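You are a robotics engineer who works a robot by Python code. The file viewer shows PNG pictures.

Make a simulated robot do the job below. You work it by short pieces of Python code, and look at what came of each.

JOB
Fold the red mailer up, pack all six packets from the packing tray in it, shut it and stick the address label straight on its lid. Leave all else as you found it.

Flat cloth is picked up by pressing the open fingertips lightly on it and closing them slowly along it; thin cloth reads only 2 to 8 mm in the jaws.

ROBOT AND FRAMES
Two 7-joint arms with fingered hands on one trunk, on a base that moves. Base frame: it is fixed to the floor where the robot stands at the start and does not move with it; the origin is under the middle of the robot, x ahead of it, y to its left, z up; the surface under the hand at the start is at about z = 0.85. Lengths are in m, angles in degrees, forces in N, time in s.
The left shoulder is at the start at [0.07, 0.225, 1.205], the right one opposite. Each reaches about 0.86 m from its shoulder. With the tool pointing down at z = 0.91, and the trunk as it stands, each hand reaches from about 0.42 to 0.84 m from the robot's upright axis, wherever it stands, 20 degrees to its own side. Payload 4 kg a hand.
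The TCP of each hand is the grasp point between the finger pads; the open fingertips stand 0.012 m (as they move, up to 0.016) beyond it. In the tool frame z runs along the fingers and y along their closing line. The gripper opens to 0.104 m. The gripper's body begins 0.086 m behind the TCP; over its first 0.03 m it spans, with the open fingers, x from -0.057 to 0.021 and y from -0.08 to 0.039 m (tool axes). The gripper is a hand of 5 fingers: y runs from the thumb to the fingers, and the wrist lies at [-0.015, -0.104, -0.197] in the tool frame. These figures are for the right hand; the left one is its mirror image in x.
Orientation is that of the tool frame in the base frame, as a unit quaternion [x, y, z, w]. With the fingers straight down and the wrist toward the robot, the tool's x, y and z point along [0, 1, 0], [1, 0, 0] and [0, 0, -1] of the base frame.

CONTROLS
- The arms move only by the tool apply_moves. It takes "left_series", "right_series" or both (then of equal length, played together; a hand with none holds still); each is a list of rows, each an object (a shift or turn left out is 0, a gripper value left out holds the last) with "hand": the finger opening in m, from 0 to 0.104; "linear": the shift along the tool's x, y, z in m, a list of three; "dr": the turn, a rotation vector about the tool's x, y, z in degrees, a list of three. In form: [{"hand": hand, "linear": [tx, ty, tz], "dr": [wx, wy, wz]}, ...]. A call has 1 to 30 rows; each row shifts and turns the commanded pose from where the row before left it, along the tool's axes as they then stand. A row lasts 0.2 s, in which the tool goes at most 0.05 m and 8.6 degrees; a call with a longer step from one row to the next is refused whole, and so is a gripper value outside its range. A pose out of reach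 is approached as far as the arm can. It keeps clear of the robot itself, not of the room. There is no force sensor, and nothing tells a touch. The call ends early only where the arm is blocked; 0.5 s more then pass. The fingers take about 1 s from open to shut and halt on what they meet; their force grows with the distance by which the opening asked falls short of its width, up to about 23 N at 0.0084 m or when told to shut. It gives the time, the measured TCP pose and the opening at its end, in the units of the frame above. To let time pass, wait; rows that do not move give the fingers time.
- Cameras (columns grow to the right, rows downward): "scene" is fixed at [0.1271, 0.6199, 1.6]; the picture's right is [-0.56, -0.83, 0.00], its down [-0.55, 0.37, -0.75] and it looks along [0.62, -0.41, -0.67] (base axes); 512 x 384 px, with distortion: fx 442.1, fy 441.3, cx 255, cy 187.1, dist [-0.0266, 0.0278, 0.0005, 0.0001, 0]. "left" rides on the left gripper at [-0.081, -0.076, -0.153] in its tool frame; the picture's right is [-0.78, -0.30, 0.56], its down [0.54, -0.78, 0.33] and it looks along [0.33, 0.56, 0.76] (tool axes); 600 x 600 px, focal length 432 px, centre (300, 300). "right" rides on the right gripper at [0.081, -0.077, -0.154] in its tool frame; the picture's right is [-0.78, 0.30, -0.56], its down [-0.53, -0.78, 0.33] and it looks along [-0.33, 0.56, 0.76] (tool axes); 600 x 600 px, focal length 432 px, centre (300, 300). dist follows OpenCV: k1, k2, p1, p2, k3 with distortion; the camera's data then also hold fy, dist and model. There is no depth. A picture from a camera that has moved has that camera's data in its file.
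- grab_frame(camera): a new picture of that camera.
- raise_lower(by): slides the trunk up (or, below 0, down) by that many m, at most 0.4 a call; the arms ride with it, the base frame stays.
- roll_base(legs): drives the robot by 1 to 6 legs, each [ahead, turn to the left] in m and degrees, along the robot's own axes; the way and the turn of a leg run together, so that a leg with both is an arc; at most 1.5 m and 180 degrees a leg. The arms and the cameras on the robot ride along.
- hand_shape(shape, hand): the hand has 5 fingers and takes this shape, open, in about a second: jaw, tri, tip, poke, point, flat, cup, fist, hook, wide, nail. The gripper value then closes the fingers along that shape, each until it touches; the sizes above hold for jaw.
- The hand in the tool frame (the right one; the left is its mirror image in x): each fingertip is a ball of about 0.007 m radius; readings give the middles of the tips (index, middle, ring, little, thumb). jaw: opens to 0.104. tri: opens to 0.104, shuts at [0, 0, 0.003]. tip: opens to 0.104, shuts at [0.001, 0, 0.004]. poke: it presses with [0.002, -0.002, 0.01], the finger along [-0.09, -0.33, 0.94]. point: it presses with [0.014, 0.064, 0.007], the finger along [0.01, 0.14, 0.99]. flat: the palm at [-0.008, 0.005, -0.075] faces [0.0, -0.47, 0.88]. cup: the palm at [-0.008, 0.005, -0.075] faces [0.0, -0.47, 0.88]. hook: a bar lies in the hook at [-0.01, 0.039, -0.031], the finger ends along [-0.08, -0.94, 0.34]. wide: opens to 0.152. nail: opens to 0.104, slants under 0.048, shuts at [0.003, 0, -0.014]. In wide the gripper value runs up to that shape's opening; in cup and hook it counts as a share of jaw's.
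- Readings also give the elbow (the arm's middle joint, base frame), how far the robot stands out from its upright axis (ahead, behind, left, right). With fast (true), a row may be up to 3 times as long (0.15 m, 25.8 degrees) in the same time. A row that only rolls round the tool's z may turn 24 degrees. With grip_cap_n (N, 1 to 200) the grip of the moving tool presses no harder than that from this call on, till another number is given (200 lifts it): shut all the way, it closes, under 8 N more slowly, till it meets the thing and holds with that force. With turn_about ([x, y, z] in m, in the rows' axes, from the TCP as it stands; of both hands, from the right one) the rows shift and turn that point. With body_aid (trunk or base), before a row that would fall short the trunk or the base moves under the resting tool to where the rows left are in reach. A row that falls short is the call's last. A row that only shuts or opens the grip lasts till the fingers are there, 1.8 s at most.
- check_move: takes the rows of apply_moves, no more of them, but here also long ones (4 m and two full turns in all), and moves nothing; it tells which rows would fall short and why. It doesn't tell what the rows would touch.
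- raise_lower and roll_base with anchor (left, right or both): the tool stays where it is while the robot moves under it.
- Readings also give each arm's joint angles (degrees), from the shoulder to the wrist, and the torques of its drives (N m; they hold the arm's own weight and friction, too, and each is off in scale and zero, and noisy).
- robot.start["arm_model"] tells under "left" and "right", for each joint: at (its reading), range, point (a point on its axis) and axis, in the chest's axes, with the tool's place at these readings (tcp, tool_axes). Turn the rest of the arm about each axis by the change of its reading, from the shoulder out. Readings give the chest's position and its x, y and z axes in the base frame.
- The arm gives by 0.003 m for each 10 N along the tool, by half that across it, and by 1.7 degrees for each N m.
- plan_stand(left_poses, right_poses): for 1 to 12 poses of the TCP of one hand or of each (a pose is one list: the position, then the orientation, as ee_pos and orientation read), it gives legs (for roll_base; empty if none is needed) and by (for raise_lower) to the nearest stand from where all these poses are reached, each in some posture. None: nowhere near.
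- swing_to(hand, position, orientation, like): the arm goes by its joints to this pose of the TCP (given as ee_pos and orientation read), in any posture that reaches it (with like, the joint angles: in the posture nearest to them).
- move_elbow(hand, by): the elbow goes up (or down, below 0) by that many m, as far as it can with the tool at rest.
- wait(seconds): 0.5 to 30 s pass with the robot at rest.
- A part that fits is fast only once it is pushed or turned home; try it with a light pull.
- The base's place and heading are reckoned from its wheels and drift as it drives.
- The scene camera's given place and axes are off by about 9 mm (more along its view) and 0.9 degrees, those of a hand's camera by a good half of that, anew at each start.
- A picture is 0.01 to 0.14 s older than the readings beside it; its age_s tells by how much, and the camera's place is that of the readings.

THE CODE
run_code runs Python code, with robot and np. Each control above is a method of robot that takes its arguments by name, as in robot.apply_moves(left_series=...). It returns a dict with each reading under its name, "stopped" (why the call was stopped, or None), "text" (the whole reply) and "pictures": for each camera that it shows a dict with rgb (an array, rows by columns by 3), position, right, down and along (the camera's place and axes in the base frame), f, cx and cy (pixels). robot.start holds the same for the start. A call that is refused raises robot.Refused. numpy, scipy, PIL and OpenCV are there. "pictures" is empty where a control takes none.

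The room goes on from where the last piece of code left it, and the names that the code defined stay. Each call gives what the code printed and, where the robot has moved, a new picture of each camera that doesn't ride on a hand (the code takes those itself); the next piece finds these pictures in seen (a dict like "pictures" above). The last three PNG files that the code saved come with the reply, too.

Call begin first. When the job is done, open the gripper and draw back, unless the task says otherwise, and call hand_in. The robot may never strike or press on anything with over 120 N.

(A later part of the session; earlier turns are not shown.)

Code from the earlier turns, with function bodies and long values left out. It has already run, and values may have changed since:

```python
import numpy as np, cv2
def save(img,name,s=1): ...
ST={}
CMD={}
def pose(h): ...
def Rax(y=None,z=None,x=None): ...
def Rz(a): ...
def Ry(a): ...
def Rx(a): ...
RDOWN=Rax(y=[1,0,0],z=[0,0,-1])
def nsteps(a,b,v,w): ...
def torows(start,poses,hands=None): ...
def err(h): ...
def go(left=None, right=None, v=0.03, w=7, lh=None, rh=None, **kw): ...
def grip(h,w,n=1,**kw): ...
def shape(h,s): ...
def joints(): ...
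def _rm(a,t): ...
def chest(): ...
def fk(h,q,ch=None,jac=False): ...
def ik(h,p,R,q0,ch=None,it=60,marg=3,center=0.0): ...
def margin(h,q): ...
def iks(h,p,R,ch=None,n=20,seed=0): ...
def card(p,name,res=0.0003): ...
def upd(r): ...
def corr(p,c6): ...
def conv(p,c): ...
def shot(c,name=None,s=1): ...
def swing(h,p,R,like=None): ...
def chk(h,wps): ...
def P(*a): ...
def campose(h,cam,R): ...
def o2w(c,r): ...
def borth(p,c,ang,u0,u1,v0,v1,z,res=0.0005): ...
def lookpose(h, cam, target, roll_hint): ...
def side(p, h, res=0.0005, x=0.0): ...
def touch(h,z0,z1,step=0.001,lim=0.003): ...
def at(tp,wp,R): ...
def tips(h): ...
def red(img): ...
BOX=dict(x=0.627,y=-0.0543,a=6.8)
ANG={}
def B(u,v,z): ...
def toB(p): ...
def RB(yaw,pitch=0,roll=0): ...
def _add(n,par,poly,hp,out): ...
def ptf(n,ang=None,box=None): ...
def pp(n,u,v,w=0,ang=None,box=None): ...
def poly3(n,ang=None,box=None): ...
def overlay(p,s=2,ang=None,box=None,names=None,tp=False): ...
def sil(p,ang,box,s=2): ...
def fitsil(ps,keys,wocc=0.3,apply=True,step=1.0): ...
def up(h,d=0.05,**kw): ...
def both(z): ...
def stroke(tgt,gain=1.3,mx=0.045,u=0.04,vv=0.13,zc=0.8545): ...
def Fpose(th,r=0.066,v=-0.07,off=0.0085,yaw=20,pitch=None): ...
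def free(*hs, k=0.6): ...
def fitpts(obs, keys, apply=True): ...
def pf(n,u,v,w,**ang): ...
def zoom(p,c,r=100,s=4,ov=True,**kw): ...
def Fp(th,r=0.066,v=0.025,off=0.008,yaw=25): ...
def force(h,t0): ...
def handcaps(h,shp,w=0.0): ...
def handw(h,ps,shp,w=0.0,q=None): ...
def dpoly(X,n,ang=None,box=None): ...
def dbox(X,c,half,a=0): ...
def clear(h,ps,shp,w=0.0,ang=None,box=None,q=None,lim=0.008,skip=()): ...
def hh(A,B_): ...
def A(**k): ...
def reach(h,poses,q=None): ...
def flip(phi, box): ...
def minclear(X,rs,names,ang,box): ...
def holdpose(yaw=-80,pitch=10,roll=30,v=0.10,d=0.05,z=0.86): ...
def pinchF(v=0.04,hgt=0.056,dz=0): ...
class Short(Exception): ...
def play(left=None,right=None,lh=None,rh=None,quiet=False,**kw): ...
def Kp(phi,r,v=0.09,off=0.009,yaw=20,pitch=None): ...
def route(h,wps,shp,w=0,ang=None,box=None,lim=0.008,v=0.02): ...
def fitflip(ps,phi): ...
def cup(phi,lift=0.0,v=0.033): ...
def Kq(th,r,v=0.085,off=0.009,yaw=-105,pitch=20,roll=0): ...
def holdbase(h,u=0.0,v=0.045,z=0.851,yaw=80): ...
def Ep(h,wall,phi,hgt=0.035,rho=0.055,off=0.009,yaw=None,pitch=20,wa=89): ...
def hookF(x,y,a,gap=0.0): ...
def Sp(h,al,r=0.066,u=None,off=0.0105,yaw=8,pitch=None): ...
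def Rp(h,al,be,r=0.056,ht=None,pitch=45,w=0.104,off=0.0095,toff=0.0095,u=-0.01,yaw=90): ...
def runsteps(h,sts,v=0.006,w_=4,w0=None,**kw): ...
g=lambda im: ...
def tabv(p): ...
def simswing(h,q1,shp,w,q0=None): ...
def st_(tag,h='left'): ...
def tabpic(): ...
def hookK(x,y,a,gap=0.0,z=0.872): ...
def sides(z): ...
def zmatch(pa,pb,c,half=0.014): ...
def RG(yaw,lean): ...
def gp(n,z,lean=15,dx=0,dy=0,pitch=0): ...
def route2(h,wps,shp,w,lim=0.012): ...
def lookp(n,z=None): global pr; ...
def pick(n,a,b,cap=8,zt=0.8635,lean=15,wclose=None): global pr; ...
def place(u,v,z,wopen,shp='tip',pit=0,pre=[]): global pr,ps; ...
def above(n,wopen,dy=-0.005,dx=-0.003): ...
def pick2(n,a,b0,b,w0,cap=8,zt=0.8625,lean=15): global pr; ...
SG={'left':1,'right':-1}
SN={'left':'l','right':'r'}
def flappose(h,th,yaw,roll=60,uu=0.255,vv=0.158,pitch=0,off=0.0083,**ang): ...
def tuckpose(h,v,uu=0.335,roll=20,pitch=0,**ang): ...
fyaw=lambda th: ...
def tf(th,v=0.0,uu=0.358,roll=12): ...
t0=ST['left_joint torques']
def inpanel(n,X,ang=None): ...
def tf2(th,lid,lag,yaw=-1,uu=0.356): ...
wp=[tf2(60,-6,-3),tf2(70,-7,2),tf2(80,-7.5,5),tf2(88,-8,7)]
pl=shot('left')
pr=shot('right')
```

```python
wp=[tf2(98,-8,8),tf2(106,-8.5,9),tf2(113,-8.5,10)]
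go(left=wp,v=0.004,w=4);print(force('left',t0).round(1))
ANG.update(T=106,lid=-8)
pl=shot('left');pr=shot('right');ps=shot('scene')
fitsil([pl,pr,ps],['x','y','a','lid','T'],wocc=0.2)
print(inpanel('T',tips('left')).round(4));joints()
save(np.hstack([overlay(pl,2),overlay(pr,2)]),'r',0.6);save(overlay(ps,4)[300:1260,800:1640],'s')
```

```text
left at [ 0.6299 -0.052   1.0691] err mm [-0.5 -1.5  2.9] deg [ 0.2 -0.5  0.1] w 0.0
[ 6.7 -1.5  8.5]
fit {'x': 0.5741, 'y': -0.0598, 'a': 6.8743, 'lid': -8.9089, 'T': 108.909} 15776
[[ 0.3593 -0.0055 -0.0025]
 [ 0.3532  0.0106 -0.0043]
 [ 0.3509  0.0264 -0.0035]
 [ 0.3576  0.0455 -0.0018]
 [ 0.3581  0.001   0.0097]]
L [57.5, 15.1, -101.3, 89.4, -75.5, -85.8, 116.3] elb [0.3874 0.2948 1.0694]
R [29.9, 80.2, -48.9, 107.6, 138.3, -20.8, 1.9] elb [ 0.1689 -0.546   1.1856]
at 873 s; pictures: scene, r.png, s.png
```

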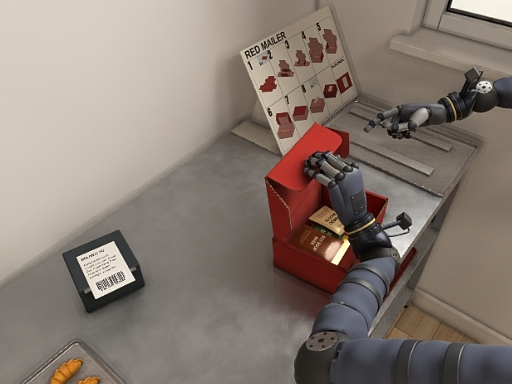

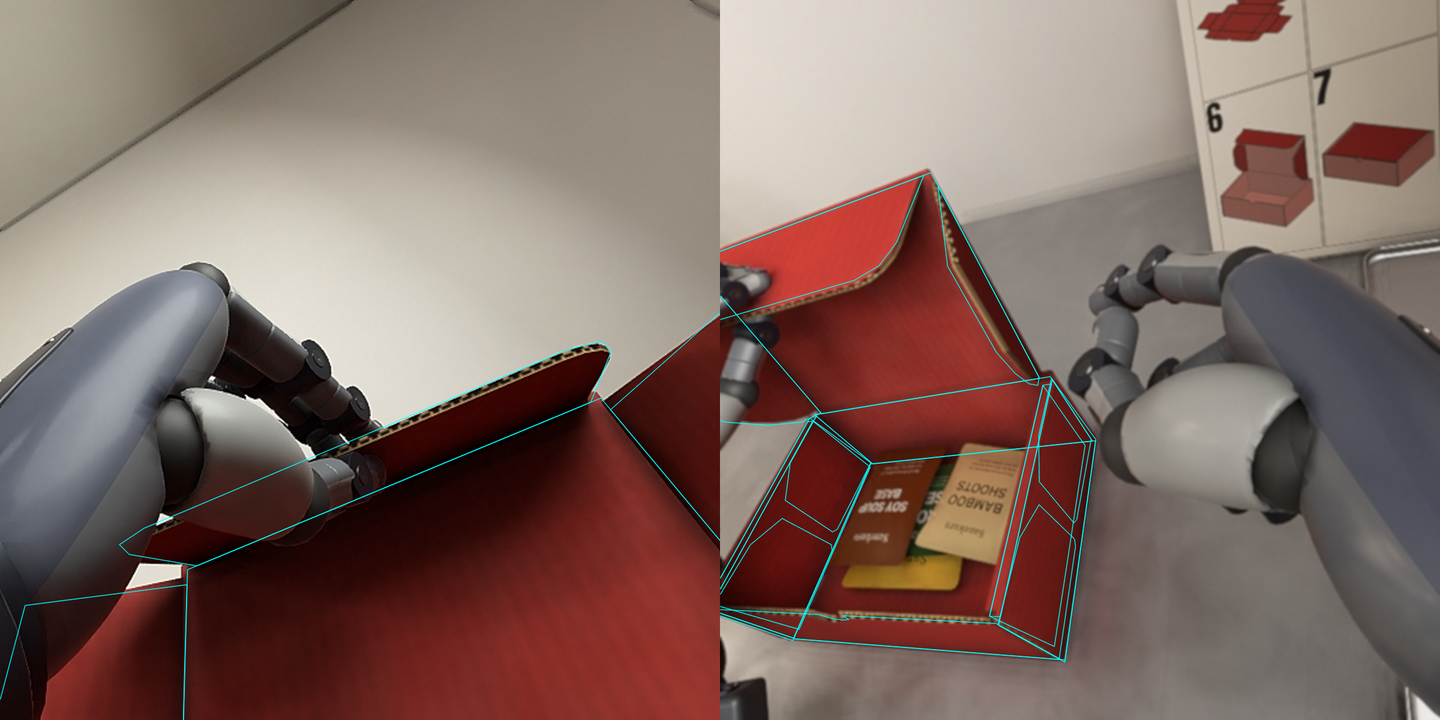

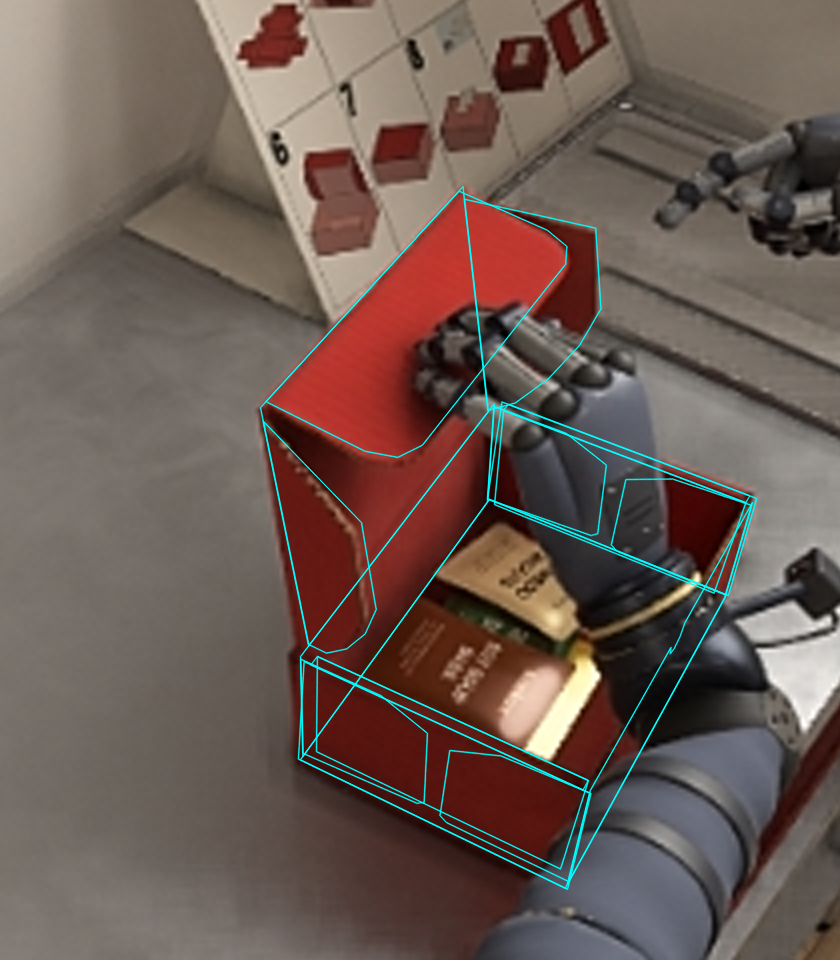

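```python
wp=[tf2(98,-7,8),tf2(85,-5,6),tf2(73,-3,3)]
go(left=wp,v=0.006,w=5);print(force('left',t0).round(1))
def turnabout(ps_,c,a,d=(0,0,0)): return (c+Rz(a).apply(ps_[0]-c)+P(*d),Rz(a)*ps_[1])
go(left=turnabout(CMD['left'],B(0,0,0),-7,(0.002,0.004,0)),v=0.004,w=1.5)
grip('left',0.035)
p_,R_=CMD['left']
go(left=(p_-R_.apply([0,0,0.06]),R_),v=0.015)
ANG.update(T=70,lid=-3);BOX['a']=2
pl=shot('left');pr=shot('right');ps=shot('scene')
fitsil([pl,pr,ps],['x','y','a','lid','T','Dl','Dr'],wocc=0.2)
save(np.hstack([overlay(pl,2),overlay(pr,2)]),'r',0.6);save(overlay(ps,4)[300:1260,800:1640],'s')
```

```text
left at [ 0.6223 -0.0527  1.1014] err mm [ 0.9 -1.6  0.8] deg [-0.1 -0.  -0.3] w 0.0
[ 6.7 -5.3  4.6]
left at [ 0.6259 -0.052   1.1009] err mm [1.9 1.  0.3] deg [ 0.3 -0.1  0.3] w 0.0
left width 0.0345 None
left at [ 0.5751 -0.0325  1.1252] err mm [ 1.4  0.8 -1.5] deg [ 0.1  0.  -0.1] w 0.0345
fit {'x': 0.5757, 'y': -0.0598, 'a': 6.7529, 'lid': -4.7629, 'T': 73.5479, 'Dl': 58.128, 'Dr': 66.4042} 13844
at 880 s; pictures: scene, r.png, s.png
```

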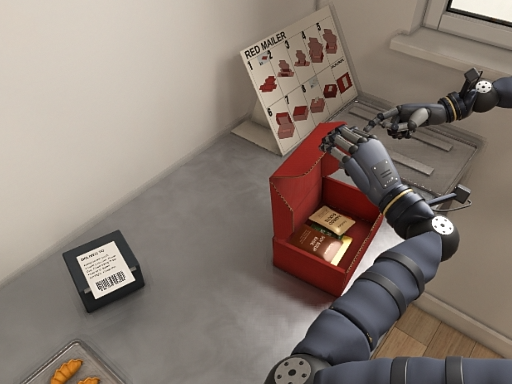

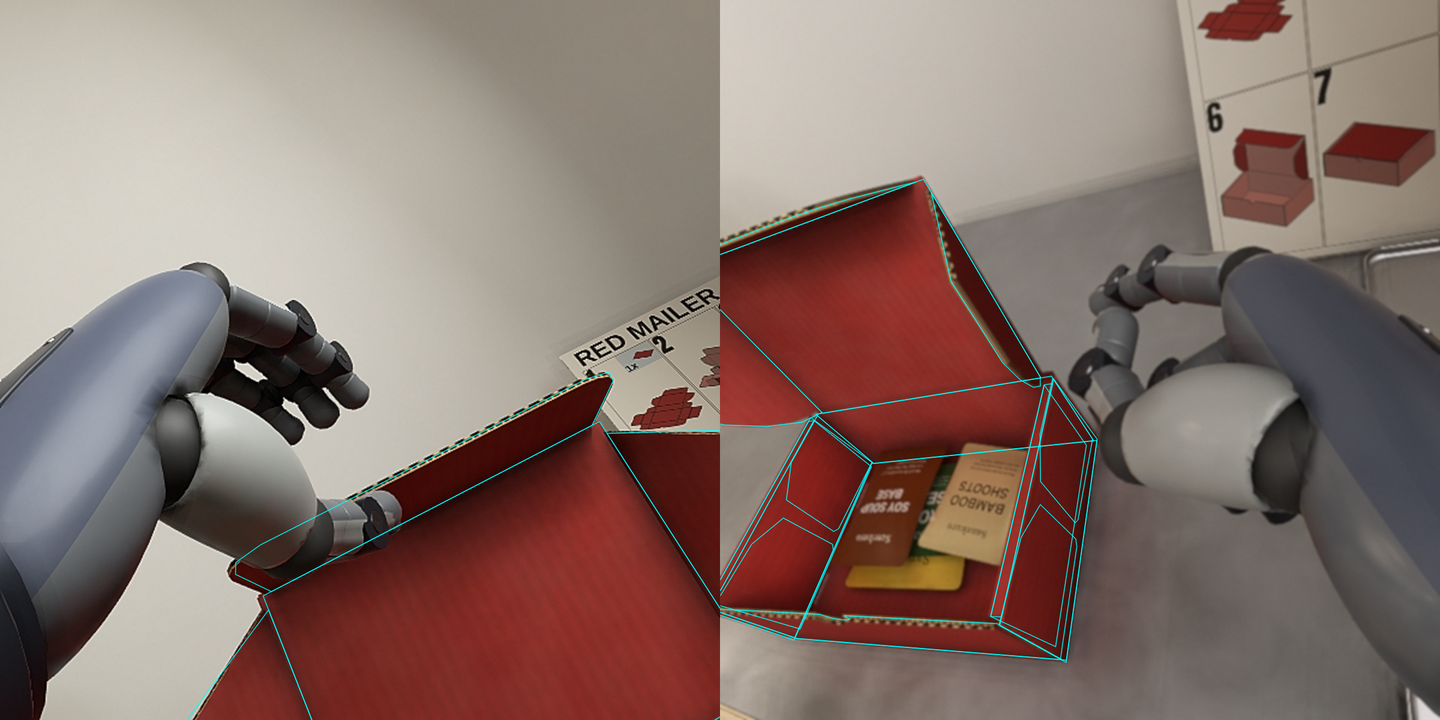

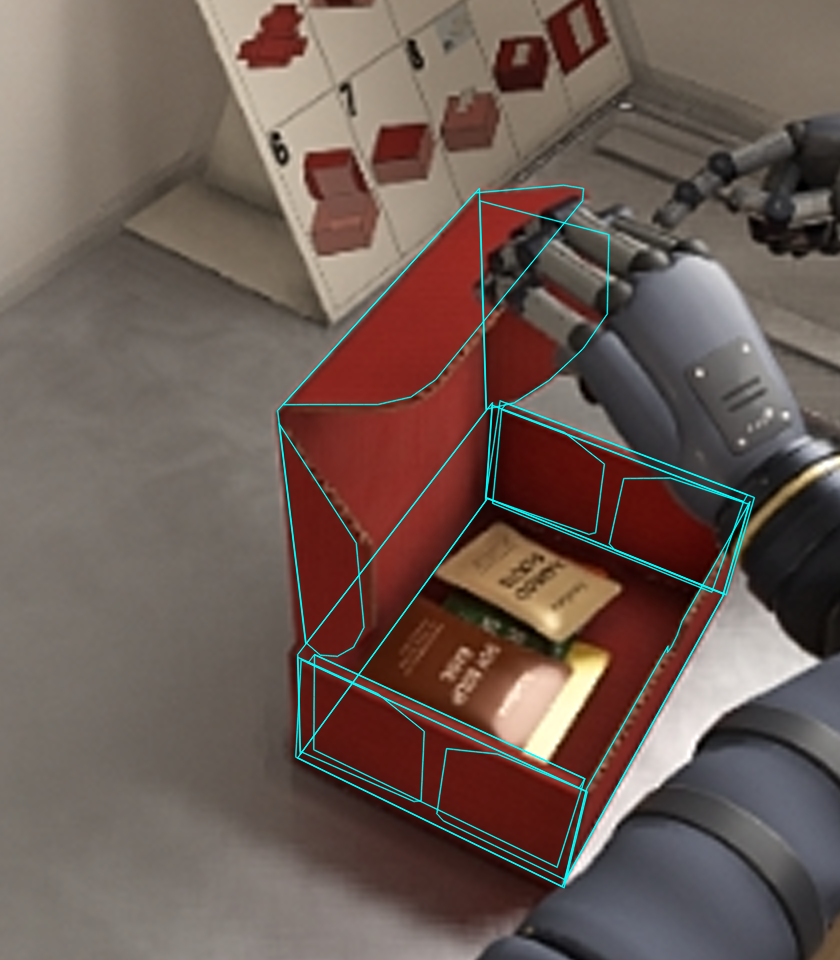

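```python
ANG['Dl']=66
def fp2(h,th,lid,yaw=5,roll=60,uu=0.268,vv=0.150):
    return flappose(h,th,yaw,roll,uu,vv,lid=lid)
def outw(h,ps_,d): return (ps_[0]+Rz(BOX['a']).apply([0,SG[h]*d,0]),ps_[1])
wl=[(P(0.53,0.06,1.14),RB(-10,45,-25)),(P(0.53,0.16,1.11),RB(0,20,-45))]
route2('left',wl,'jaw',0.035)
go(left=wl,v=0.03,w=7);shape('left','point')
wl=[outw('left',fp2('left',66,ANG['lid']),0.06)];wr=[outw('right',fp2('right',66,ANG['lid']),0.06)]
route2('left',wl,'point',0);route2('right',wr,'point',0)
go(left=wl,right=wr,v=0.03,w=7);joints()
pl=shot('left');pr=shot('right');ps=shot('scene')
fitsil([pl,pr,ps],['x','y','a','lid','T','Dl','Dr'],wocc=0.2)
save(overlay(pl,2),'l');save(overlay(pr,2),'r',0.8)
```

```text
0 [ 29.  36. -39. 141.   1. -62.  62.] e 0.0154
1 [ 13.  57. -12. 138.  43. -49.  70.] e 0.0
left every row is in reach
left at [0.5327 0.1599 1.1104] err mm [ 2.7 -0.1  0.4] deg [-0.1 -0.1 -0.1] w 0.0345
0 [ 25.  62. -40. 126.  40. -32.  96.] e 0.0
left every row is in reach
0 [ 17.  54. -10.  99. 101. -52.  23.] e 0.0
right every row is in reach
left at [0.5524 0.1308 1.036 ] err mm [ 0.8 -1.6  1. ] deg [-0.1 -0.2  0. ] w 0.0
right at [ 0.5976 -0.2514  1.0335] err mm [ 1.5  0.1 -0.4] deg [0.1 0.3 0. ] w 0.096
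L [57.6, 69.8, -79.1, 126.3, 19.0, -23.5, 127.0] elb [0.2315 0.5287 1.1745]
R [41.9, 72.1, -53.3, 98.2, 131.4, -31.3, 7.3] elb [ 0.2097 -0.5333  1.1655]
fit {'x': 0.5754, 'y': -0.0584, 'a': 6.2622, 'lid': -5.286, 'T': 75.5545, 'Dl': 72.3816, 'Dr': 68.128} 15702
at 885 s; pictures: scene, l.png, r.png
```

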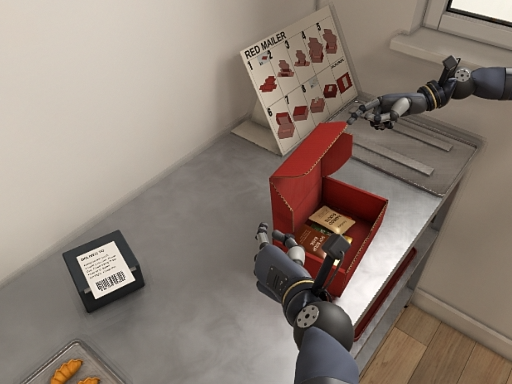

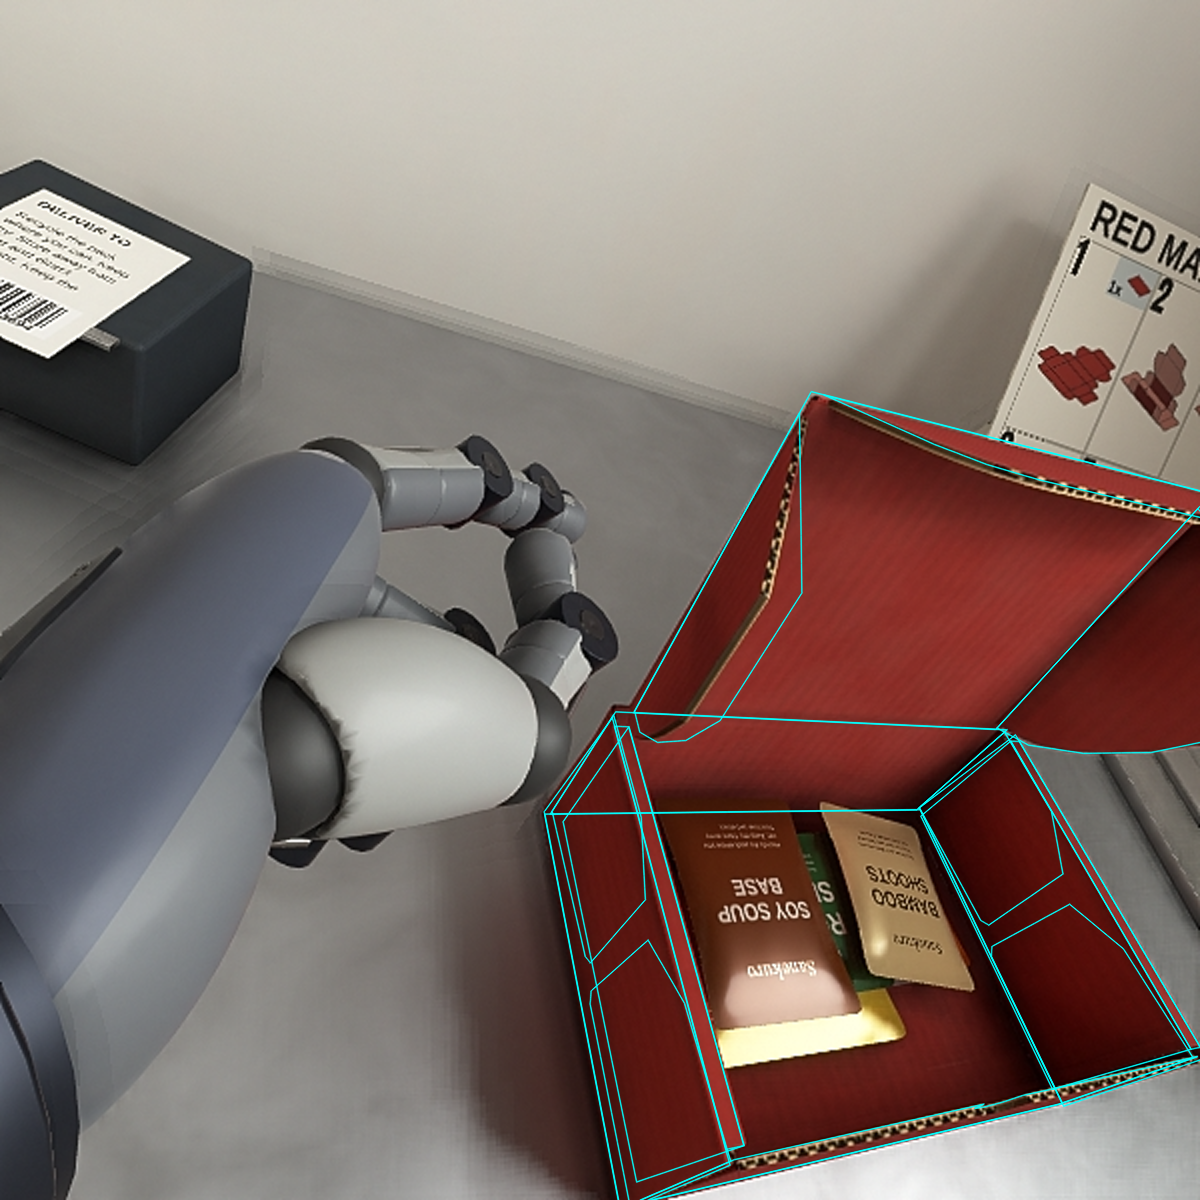

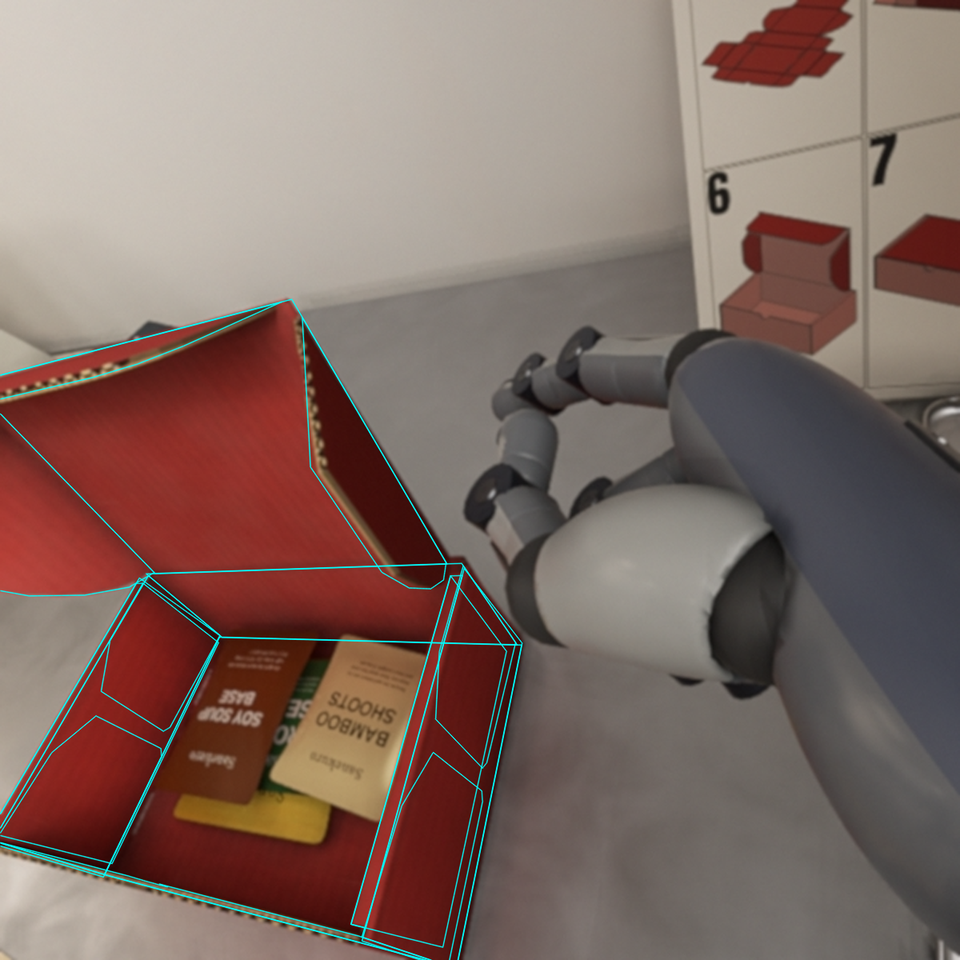

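```python
ANG['Dl']=63;ANG['T']=74
print(np.round(ST['left_fingertips'][0],4),np.round(ST['right_fingertips'][0],4))
for h in ('left','right'):
    q=ST[h+'_joint angles']
    for lid in (-5,15,30,45,60):
        ps_=fp2(h,96,lid);q,e,_=ik(h,*ps_,q,center=0.2)
        print(h,lid,ps_[0].round(3),np.round(q),round(e,4),clear(h,ps_,'point',0,A(lid=lid,Dl=93,Dr=93),q=q))
    print(chk(h,[fp2(h,60,-5),fp2(h,96,-5)]+[fp2(h,96,l) for l in range(0,61,10)]))
free('left','right')
go(left=fp2('left',55,-5),right=fp2('right',58,-5),v=0.015)
t0l,t0r=ST['left_joint torques'],ST['right_joint torques']
play(left=[fp2('left',th,-5) for th in np.linspace(60,96,9)],right=[fp2('right',th,-5) for th in np.linspace(62,96,9)])
print(force('left',t0l).round(1),force('right',t0r).round(1))
ANG.update(Dl=95,Dr=95)
pl=shot('left');pr=shot('right');ps=shot('scene')
fitsil([pl,pr,ps],['x','y','a','lid','T'],wocc=0.2)
save(overlay(pl,2),'l',0.8);save(overlay(pr,2),'r',0.8)
```

```text
[-0.0135  0.0627 -0.0006] [0.014  0.0624 0.0001]
left -5 [0.555 0.052 1.036] [ 41.  52. -59. 126.  23. -41. 113.] 0.0 indextip/Dl:-1
left 15 [0.516 0.048 1.02 ] [ 24.  48. -46. 132.  20. -45. 105.] 0.0 indextip/Dl:-1
left 30 [0.492 0.045 1.   ] [ 12.  44. -39. 134.  17. -45.  98.] 0.0 indextip/Dl:-1
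left 45 [0.474 0.043 0.973] [  3.  41. -35. 134.  15. -43.  92.] 0.0 indextip/Dl:-1
left 60 [0.463 0.042 0.944] [ -4.  38. -33. 131.  13. -38.  88.] 0.0 indextip/Dl:-1
every row is in reach
right -5 [ 0.578 -0.17   1.035] [ 44.  69. -57. 110. 103. -22.  37.] 0.0 indextip/Dr:-2
right 15 [ 0.539 -0.174  1.019] [ 32.  73. -50. 116. 102. -18.  35.] 0.0 indextip/Dr:-2
right 30 [ 0.515 -0.177  0.998] [ 20.  74. -42. 119. 103. -16.  31.] 0.0 indextip/Dr:-2
right 45 [ 0.497 -0.179  0.972] [  6.  72. -32. 119. 103. -16.  25.] 0.0 indextip/Dr:-2
right 60 [ 0.486 -0.18   0.943] [ -4.  65. -23. 117. 101. -19.  20.] 0.0 indextip/Dr:-2
every row is in reach
left at [0.5659 0.0814 1.0343] err mm [1.3 0.  0. ] deg [-0.1 -0.1  0. ] w 0.0
right at [ 0.5923 -0.194   1.0333] err mm [-0.   0.9 -0.1] deg [-0.5  0.1 -0.1] w 0.096
left at [0.5556 0.0532 1.0345] err mm [ 0.9  0.9 -1.7] deg [-0.1 -0.1  0.4] w 0.0
right at [ 0.578  -0.1707  1.0331] err mm [-0.1 -0.6 -2.1] deg [-0.4  0.1 -0.3] w 0.0002
[-3.   5.8  0.7] [-2.1 -5.4  0.7]
fit {'x': 0.5745, 'y': -0.0583, 'a': 6.8433, 'lid': -4.7333, 'T': 76.0132} 17624
at 889 s; pictures: scene, l.png, r.png
```

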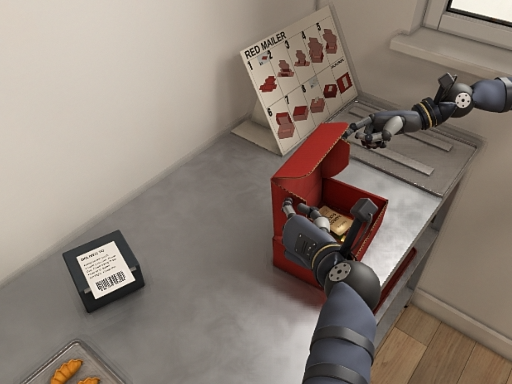

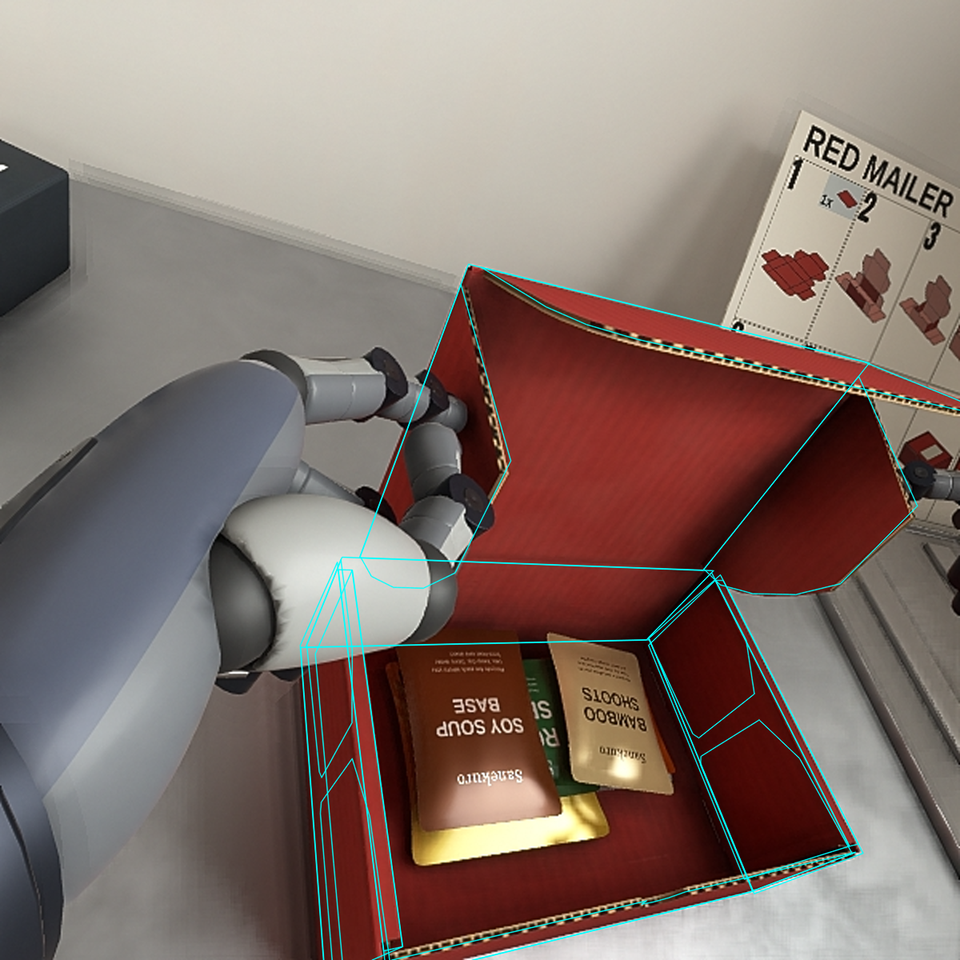

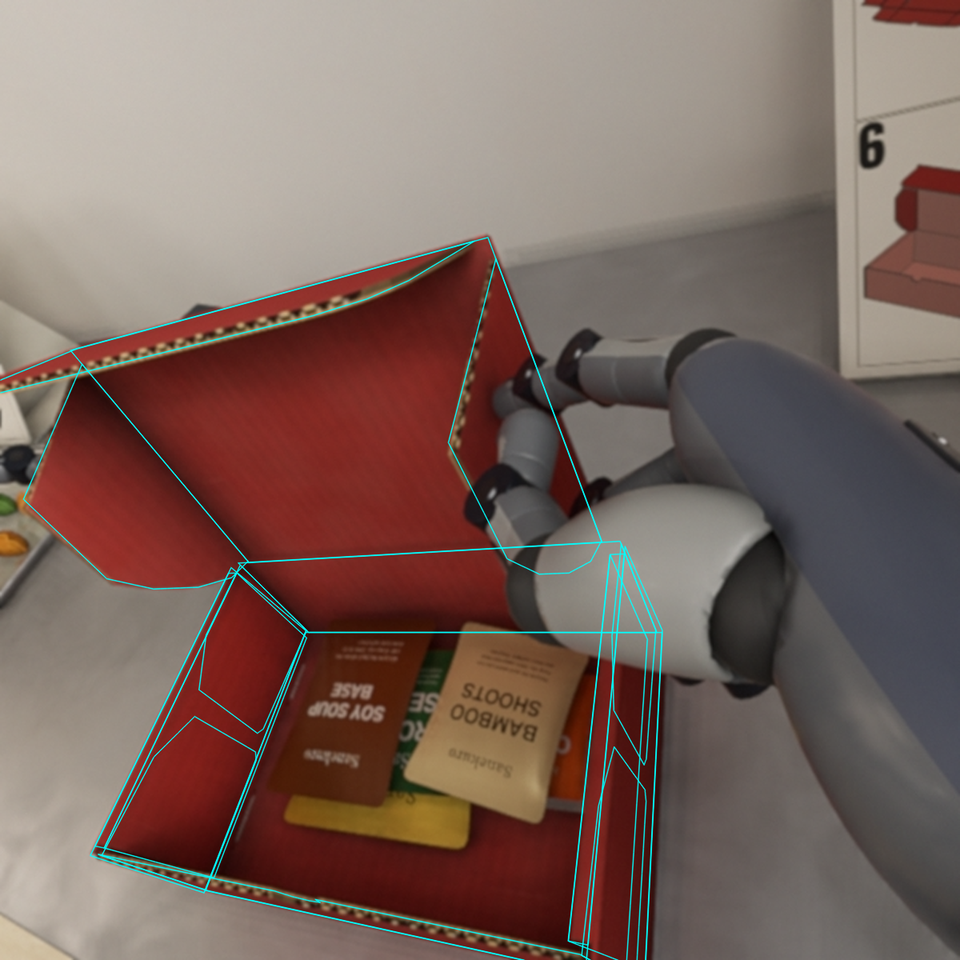

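```python
L=np.arange(-2,31,3.0)
play(left=[fp2('left',97,l) for l in L],right=[fp2('right',97,l) for l in L])
print(force('left',t0l).round(1),force('right',t0r).round(1))
ANG.update(lid=26)
pl=shot('left');pr=shot('right');ps=shot('scene')
fitsil([pl,pr,ps],['x','y','a','lid','T','K'],wocc=0.2)
print(inpanel('Dl',tips('left')[0]).round(4),inpanel('Dr',tips('right')[0]).round(4))
save(overlay(pl,2),'l',0.8);save(overlay(pr,2),'r',0.8)
```

```text
left at [0.4928 0.0445 1.0014] err mm [ 0.   0.3 -1.2] deg [ 0.   0.  -0.2] w 0.0
right at [ 0.5194 -0.1761  0.9989] err mm [ 1.2  0.2 -2.6] deg [-0.3  0.1 -0.1] w 0.096
[ 4.1 -2.2  0.9] [5.  2.2 1.2]
fit {'x': 0.5758, 'y': -0.0574, 'a': 6.4005, 'lid': -5.114, 'T': 107.1462, 'K': 90.2585} 23152
[ 0.2312  0.1968 -0.0098] [ 0.2281 -0.1952 -0.011 ]
at 892 s; pictures: scene, l.png, r.png
```

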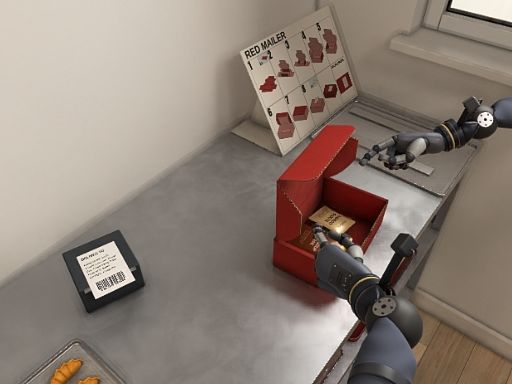

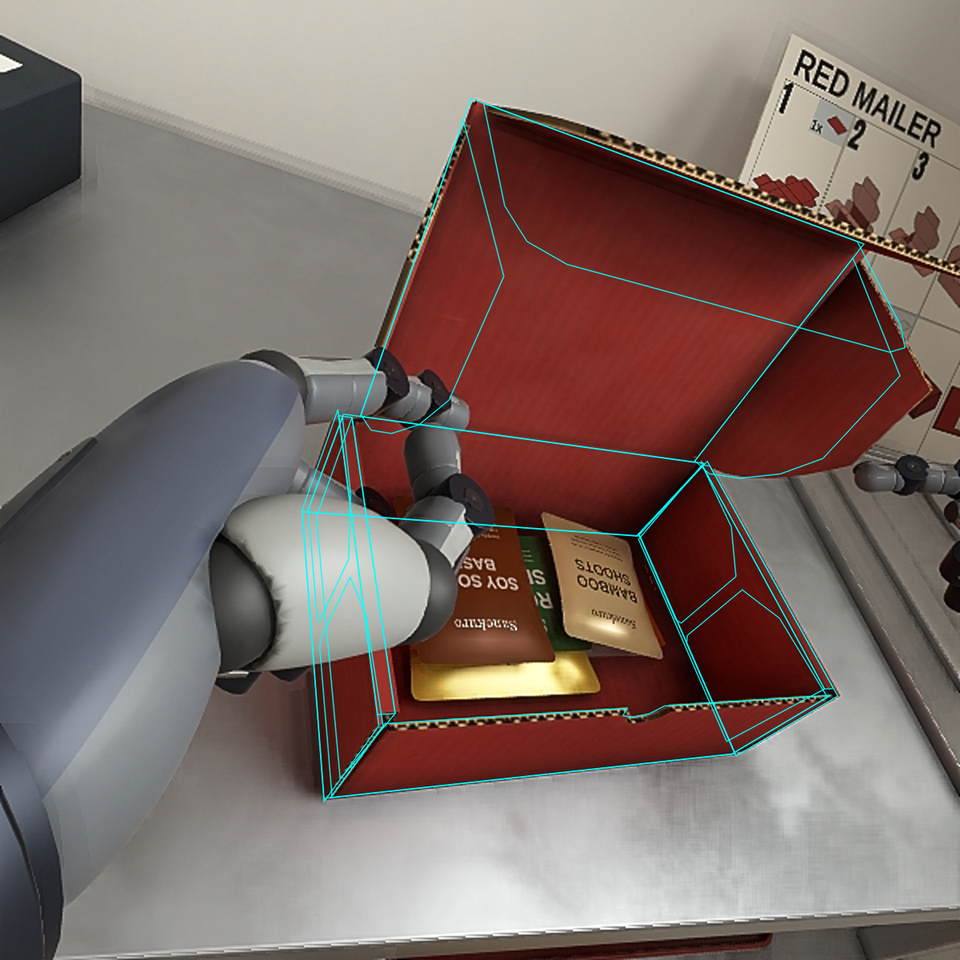

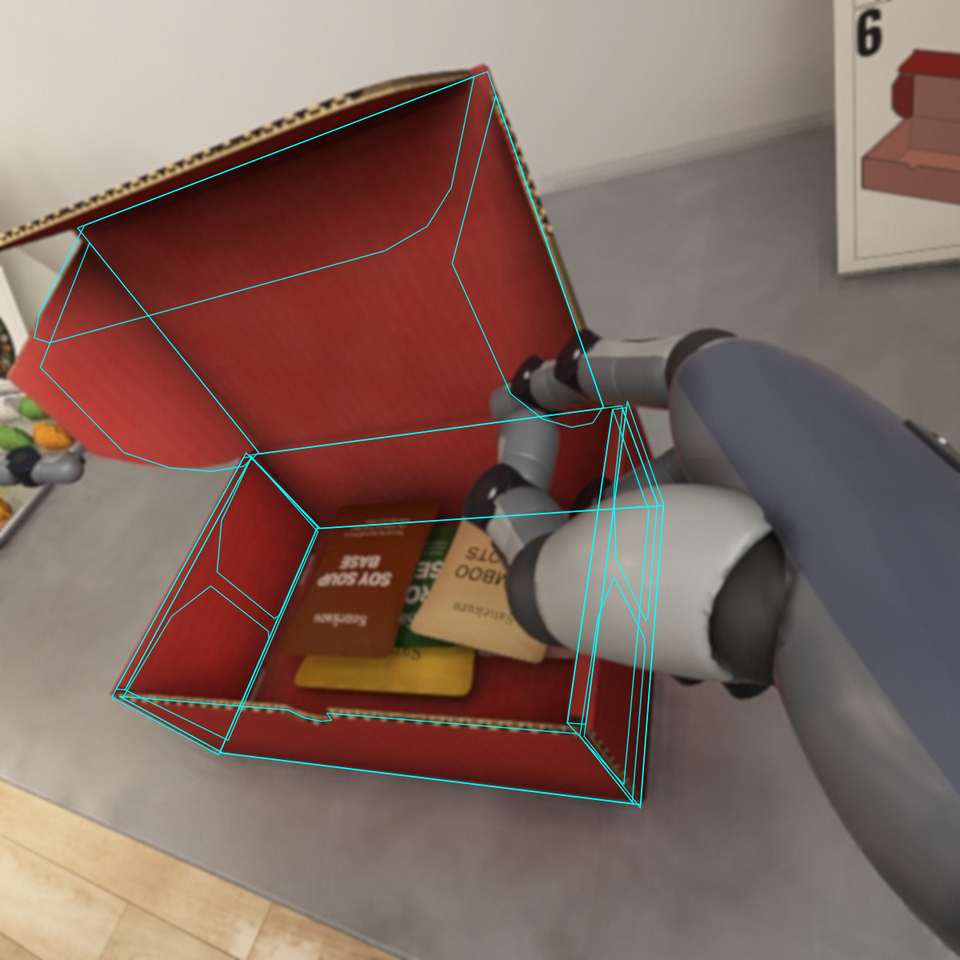

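```python
ANG.update(K=89,lid=-4,T=75,Dl=68,Dr=68)
fitsil([pl,pr,ps],['x','y','a','lid','K','Dl','Dr'],wocc=0.2)
go(left=outw('left',CMD['left'],0.05),right=outw('right',CMD['right'],0.05),v=0.02)
l0=ANG['lid']
def fp2(h,th,lid,yaw=5,roll=60,uu=0.268,vv=0.143):
    return flappose(h,th,yaw,roll,uu,vv,lid=lid)
go(left=outw('left',fp2('left',66,l0),0.03),right=outw('right',fp2('right',66,l0),0.03),v=0.02)
free('left','right')
go(left=fp2('left',58,l0),right=fp2('right',58,l0),v=0.015)
t0l,t0r=ST['left_joint torques'],ST['right_joint torques']
play(left=[fp2('left',th,l0) for th in np.linspace(62,98,9)],right=[fp2('right',th,l0) for th in np.linspace(62,98,9)])
print(force('left',t0l).round(1),force('right',t0r).round(1))
ANG.update(Dl=96,Dr=96)
ims=[]
for l in (l0+5,l0+10):
    go(left=fp2('left',98,l),right=fp2('right',98,l),v=0.003)
    print(force('left',t0l).round(1),force('right',t0r).round(1))
    pl=shot('left');pr=shot('right');ps=shot('scene')
    fitsil([pl,pr,ps],['x','y','a','lid','K'],wocc=0.2)
    print(inpanel('Dl',tips('left')[0]).round(4),inpanel('Dr',tips('right')[0]).round(4))
save(overlay(pl,2),'l',0.8);save(overlay(pr,2),'r',0.8)
```

```text
fit {'x': 0.5758, 'y': -0.0578, 'a': 6.4624, 'lid': -5.837, 'K': 90.9059, 'Dl': 68.8184, 'Dr': 70.2251} 16841
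left at [0.4873 0.0953 1.0014] err mm [ 0.2  1.3 -1.2] deg [ 0.   0.  -0.2] w 0.0
right at [ 0.524  -0.2264  1.    ] err mm [ 0.2 -0.3 -1.5] deg [-0.3 -0.  -0.1] w 0.096
left at [0.5516 0.1016 1.0333] err mm [1.6 0.4 0. ] deg [0.  0.  0.1] w 0.0
right at [ 0.5848 -0.2183  1.0303] err mm [-0.3 -0.6 -1.9] deg [-0.3  0.1 -0.2] w 0.096
left at [0.5566 0.0772 1.0322] err mm [ 0.4  1.6 -0.8] deg [-0.1  0.1  0.2] w 0.0
right at [ 0.5869 -0.1912  1.0317] err mm [ 1.5  0.1 -0.2] deg [ 0.2 -0.2  0.1] w 0.096
left at [0.5487 0.0536 1.0335] err mm [ 0.4  2.  -0.4] deg [-0.2  0.1  0.2] w 0.0959
right at [ 0.5745 -0.17    1.0325] err mm [ 2.2 -0.4 -0.3] deg [ 0.3 -0.3 -0.5] w 0.096
[-1.5  3.4 -0.3] [ 2.1 -3.4 -1.1]
left at [0.5371 0.0511 1.0306] err mm [-1.2  0.6 -0.5] deg [-0.2 -0.   0.1] w 0.0002
right at [ 0.5637 -0.1708  1.0292] err mm [ 1.4 -0.  -0.8] deg [ 0.2 -0.1 -0.3] w 0.096
[-0.1  2.8  1.1] [ 2.3 -2.9 -0.6]
fit {'x': 0.5748, 'y': -0.058, 'a': 6.6055, 'lid': -1.1143, 'K': 90.037} 17655
[ 0.2682  0.1456 -0.0088] [ 0.2659 -0.146  -0.0068]
left at [0.5295 0.05   1.0283] err mm [-0.7  0.7  0.2] deg [-0.2  0.1  0.1] w 0.0958
right at [ 0.5557 -0.1719  1.0275] err mm [ 1.  -0.1  0.4] deg [ 0.2 -0.1 -0.4] w 0.0002
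[0.8 2.1 1.2] [-0.  -2.8  0.8]
fit {'x': 0.5751, 'y': -0.058, 'a': 6.5176, 'lid': 0.4693, 'K': 89.7976} 17011
[ 0.2648  0.1528 -0.0096] [ 0.265  -0.151  -0.0079]
at 900 s; pictures: scene, l.png, r.png
```

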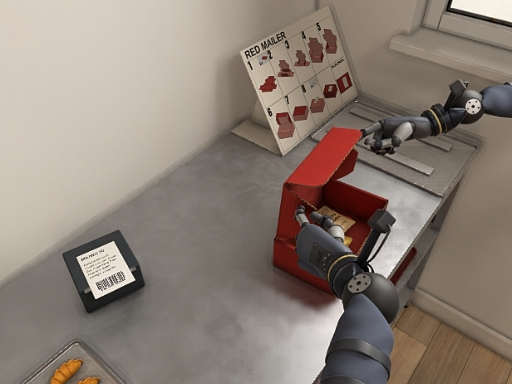

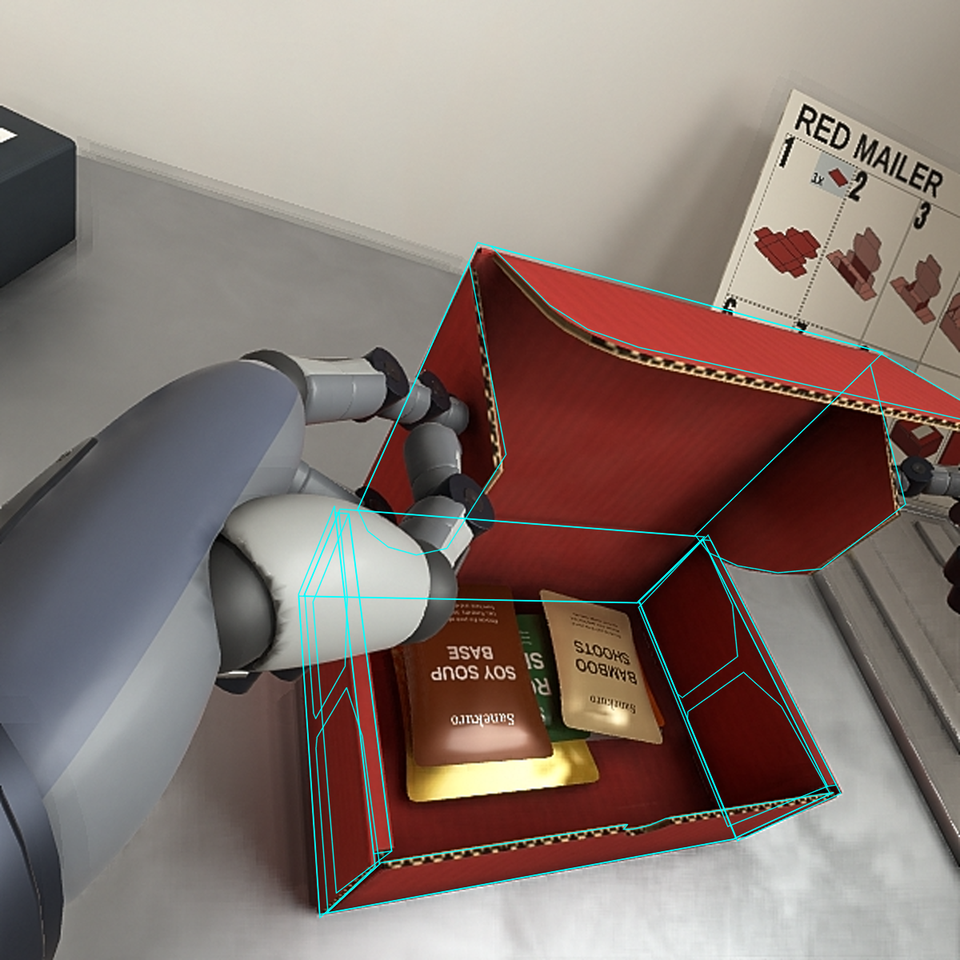

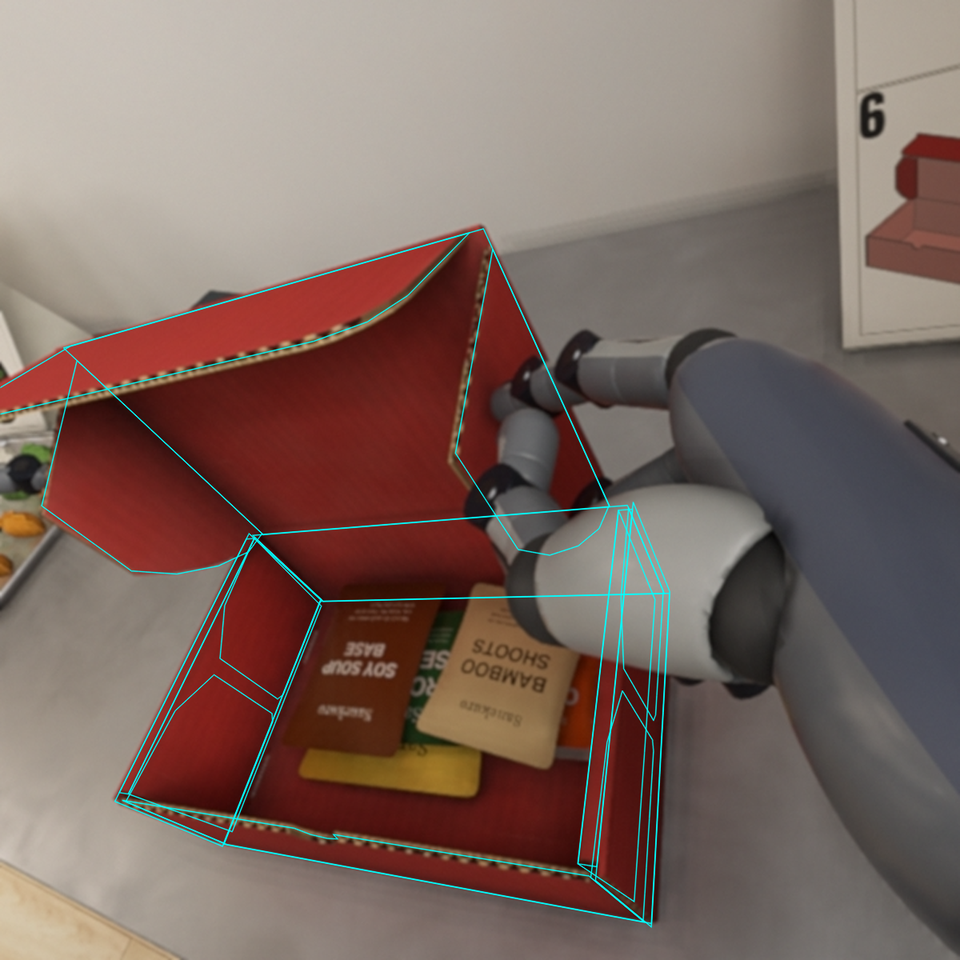

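```python
go(left=fp2('left',98,l0),right=fp2('right',98,l0),v=0.004,quiet=True)
play(left=[fp2('left',th,l0) for th in np.linspace(92,50,6)],right=[fp2('right',th,l0) for th in np.linspace(92,50,6)],quiet=True)
go(left=outw('left',CMD['left'],0.07),right=outw('right',CMD['right'],0.07),v=0.025)
for h in ('left','right'): shape(h,'tip')
upd(robot.apply_moves(left_series=[{'hand':0.046}]*2,right_series=[{'hand':0.046}]*2,grip_cap_n=200))
TT={h:np.array(ST[h+'_fingertips']) for h in SG};print({h:TT[h][[0,4]].round(4).tolist() for h in TT})
ANG.update(K=90,lid=-5,Dl=68,Dr=68)
pl=shot('left');pr=shot('right');ps=shot('scene')
fitsil([pl,pr,ps],['x','y','a','lid','K'],wocc=0.2)
def corner(h,lid,th,gap=0.0,e=20,psi=22,sB=0.112,tilt=38):
    # thumb on the flap's outer face, index behind the lid
    s=SG[h];n='D'+SN[h];c=lambda x:np.cos(np.radians(x));sn=lambda x:np.sin(np.radians(x))
    R=Rz(BOX['a'])*Rax(y=[c(e)*c(psi),-s*sn(psi),sn(e)*c(psi)],z=[0,-s*c(tilt),-sn(tilt)])
    d=R.apply(TT[h][0]-TT[h][4]);a=A(lid=lid,**{n:th});nl=-ptf('lid',a)[0][:,2];p0=pp('lid',0.2,0,0,a)
    f=lambda de:pp(n,0.1545+sB,s*(0.1068+de),-0.0083,a)
    g0,g1=[(f(de)+d-p0)@nl-0.0083-gap for de in (0.02,0.05)];de=0.02+0.03*g0/(g0-g1)
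    corner.de=de
    return at(TT[h][4],f(de),R)
for h in SG:
    q=ST[h+'_joint angles']
    for lid,th,gp_ in ((-5,60,0.006),(-5,97,0.006),(15,97,0),(30,97,0),(45,97,0),(60,97,0)):
        ps_=corner(h,lid,th,gp_);q,e,_=ik(h,*ps_,q,center=0.2);a=A(lid=lid,Dl=th,Dr=th)
        print(h,lid,th,'de %.3f'%corner.de,inpanel('lid',ps_[0]+ps_[1].apply(TT[h][0]),a).round(3),np.round(q),round(e,4),clear(h,ps_,'tip',0.046,a,q=q))
```

```text
left at [0.555  0.1501 1.0323] err mm [ 0.3  0.9 -0.6] deg [-0.3 -0.1  0. ] w 0.0001
right at [ 0.6018 -0.2643  1.0344] err mm [ 0.9 -0.6  2.6] deg [ 0.2 -0.2 -0.2] w 0.0001
{'left': [[-0.001, 0.0304, 0.0038], [0.0, -0.0309, 0.0028]], 'right': [[0.0003, 0.0299, 0.0036], [0.0, -0.0308, 0.0035]]}
fit {'x': 0.5768, 'y': -0.0578, 'a': 6.402, 'lid': -4.9438, 'K': 88.8669} 17779
left -5 60 de 0.046 [ 0.295  0.118 -0.014] [  84.   53. -102.  101.   38.    1.   91.] 0.0 thumbtip/Dl:1
left -5 97 de 0.035 [ 0.295  0.091 -0.014] [ 79.  50. -96. 101.  44.  -3.  82.] 0.0 thumbtip/Dl:0 indextip/lid:5 indextip/T:8
left 15 97 de 0.048 [ 0.276  0.09  -0.008] [ 60.  53. -77. 111.  41. -12.  75.] 0.0 indextip/lid:0 thumbtip/Dl:0
left 30 97 de 0.049 [ 0.261  0.09  -0.008] [ 49.  53. -69. 114.  38. -14.  72.] 0.0 indextip/lid:0 thumbtip/Dl:0
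left 45 97 de 0.046 [ 0.247  0.09  -0.008] [ 41.  52. -65. 114.  35. -14.  70.] 0.0 indextip/lid:0 thumbtip/Dl:0
left 60 97 de 0.039 [ 0.233  0.091 -0.008] [ 37.  51. -63. 112.  34. -12.  67.] 0.0 indextip/lid:0 thumbtip/Dl:0
right -5 60 de 0.046 [ 0.295 -0.119 -0.014] [ 42.  40. -27.  77. 110. -59. -17.] 0.0 thumbtip/Dr:1
right -5 97 de 0.035 [ 0.295 -0.092 -0.014] [ 40.  34. -21.  80. 101. -61. -12.] 0.0 thumbtip/Dr:1 indextip/lid:6 indextip/T:7
right 15 97 de 0.048 [ 0.276 -0.091 -0.008] [ 28.  36. -14.  92.  99. -61.  -9.] 0.0 indextip/lid:0 thumbtip/Dr:1
right 30 97 de 0.049 [ 0.261 -0.091 -0.008] [ 22.  35. -10.  95.  97. -62. -11.] 0.0 indextip/lid:0 thumbtip/Dr:1
right 45 97 de 0.045 [ 0.247 -0.091 -0.008] [ 17.  33.  -7.  95.  97. -62. -14.] 0.0 indextip/lid:0 thumbtip/Dr:1
right 60 97 de 0.038 [ 0.233 -0.092 -0.008] [ 15.  31.  -6.  94.  97. -63. -18.] 0.0 indextip/lid:0 thumbtip/Dr:1
at 909 s; pictures: scene
```

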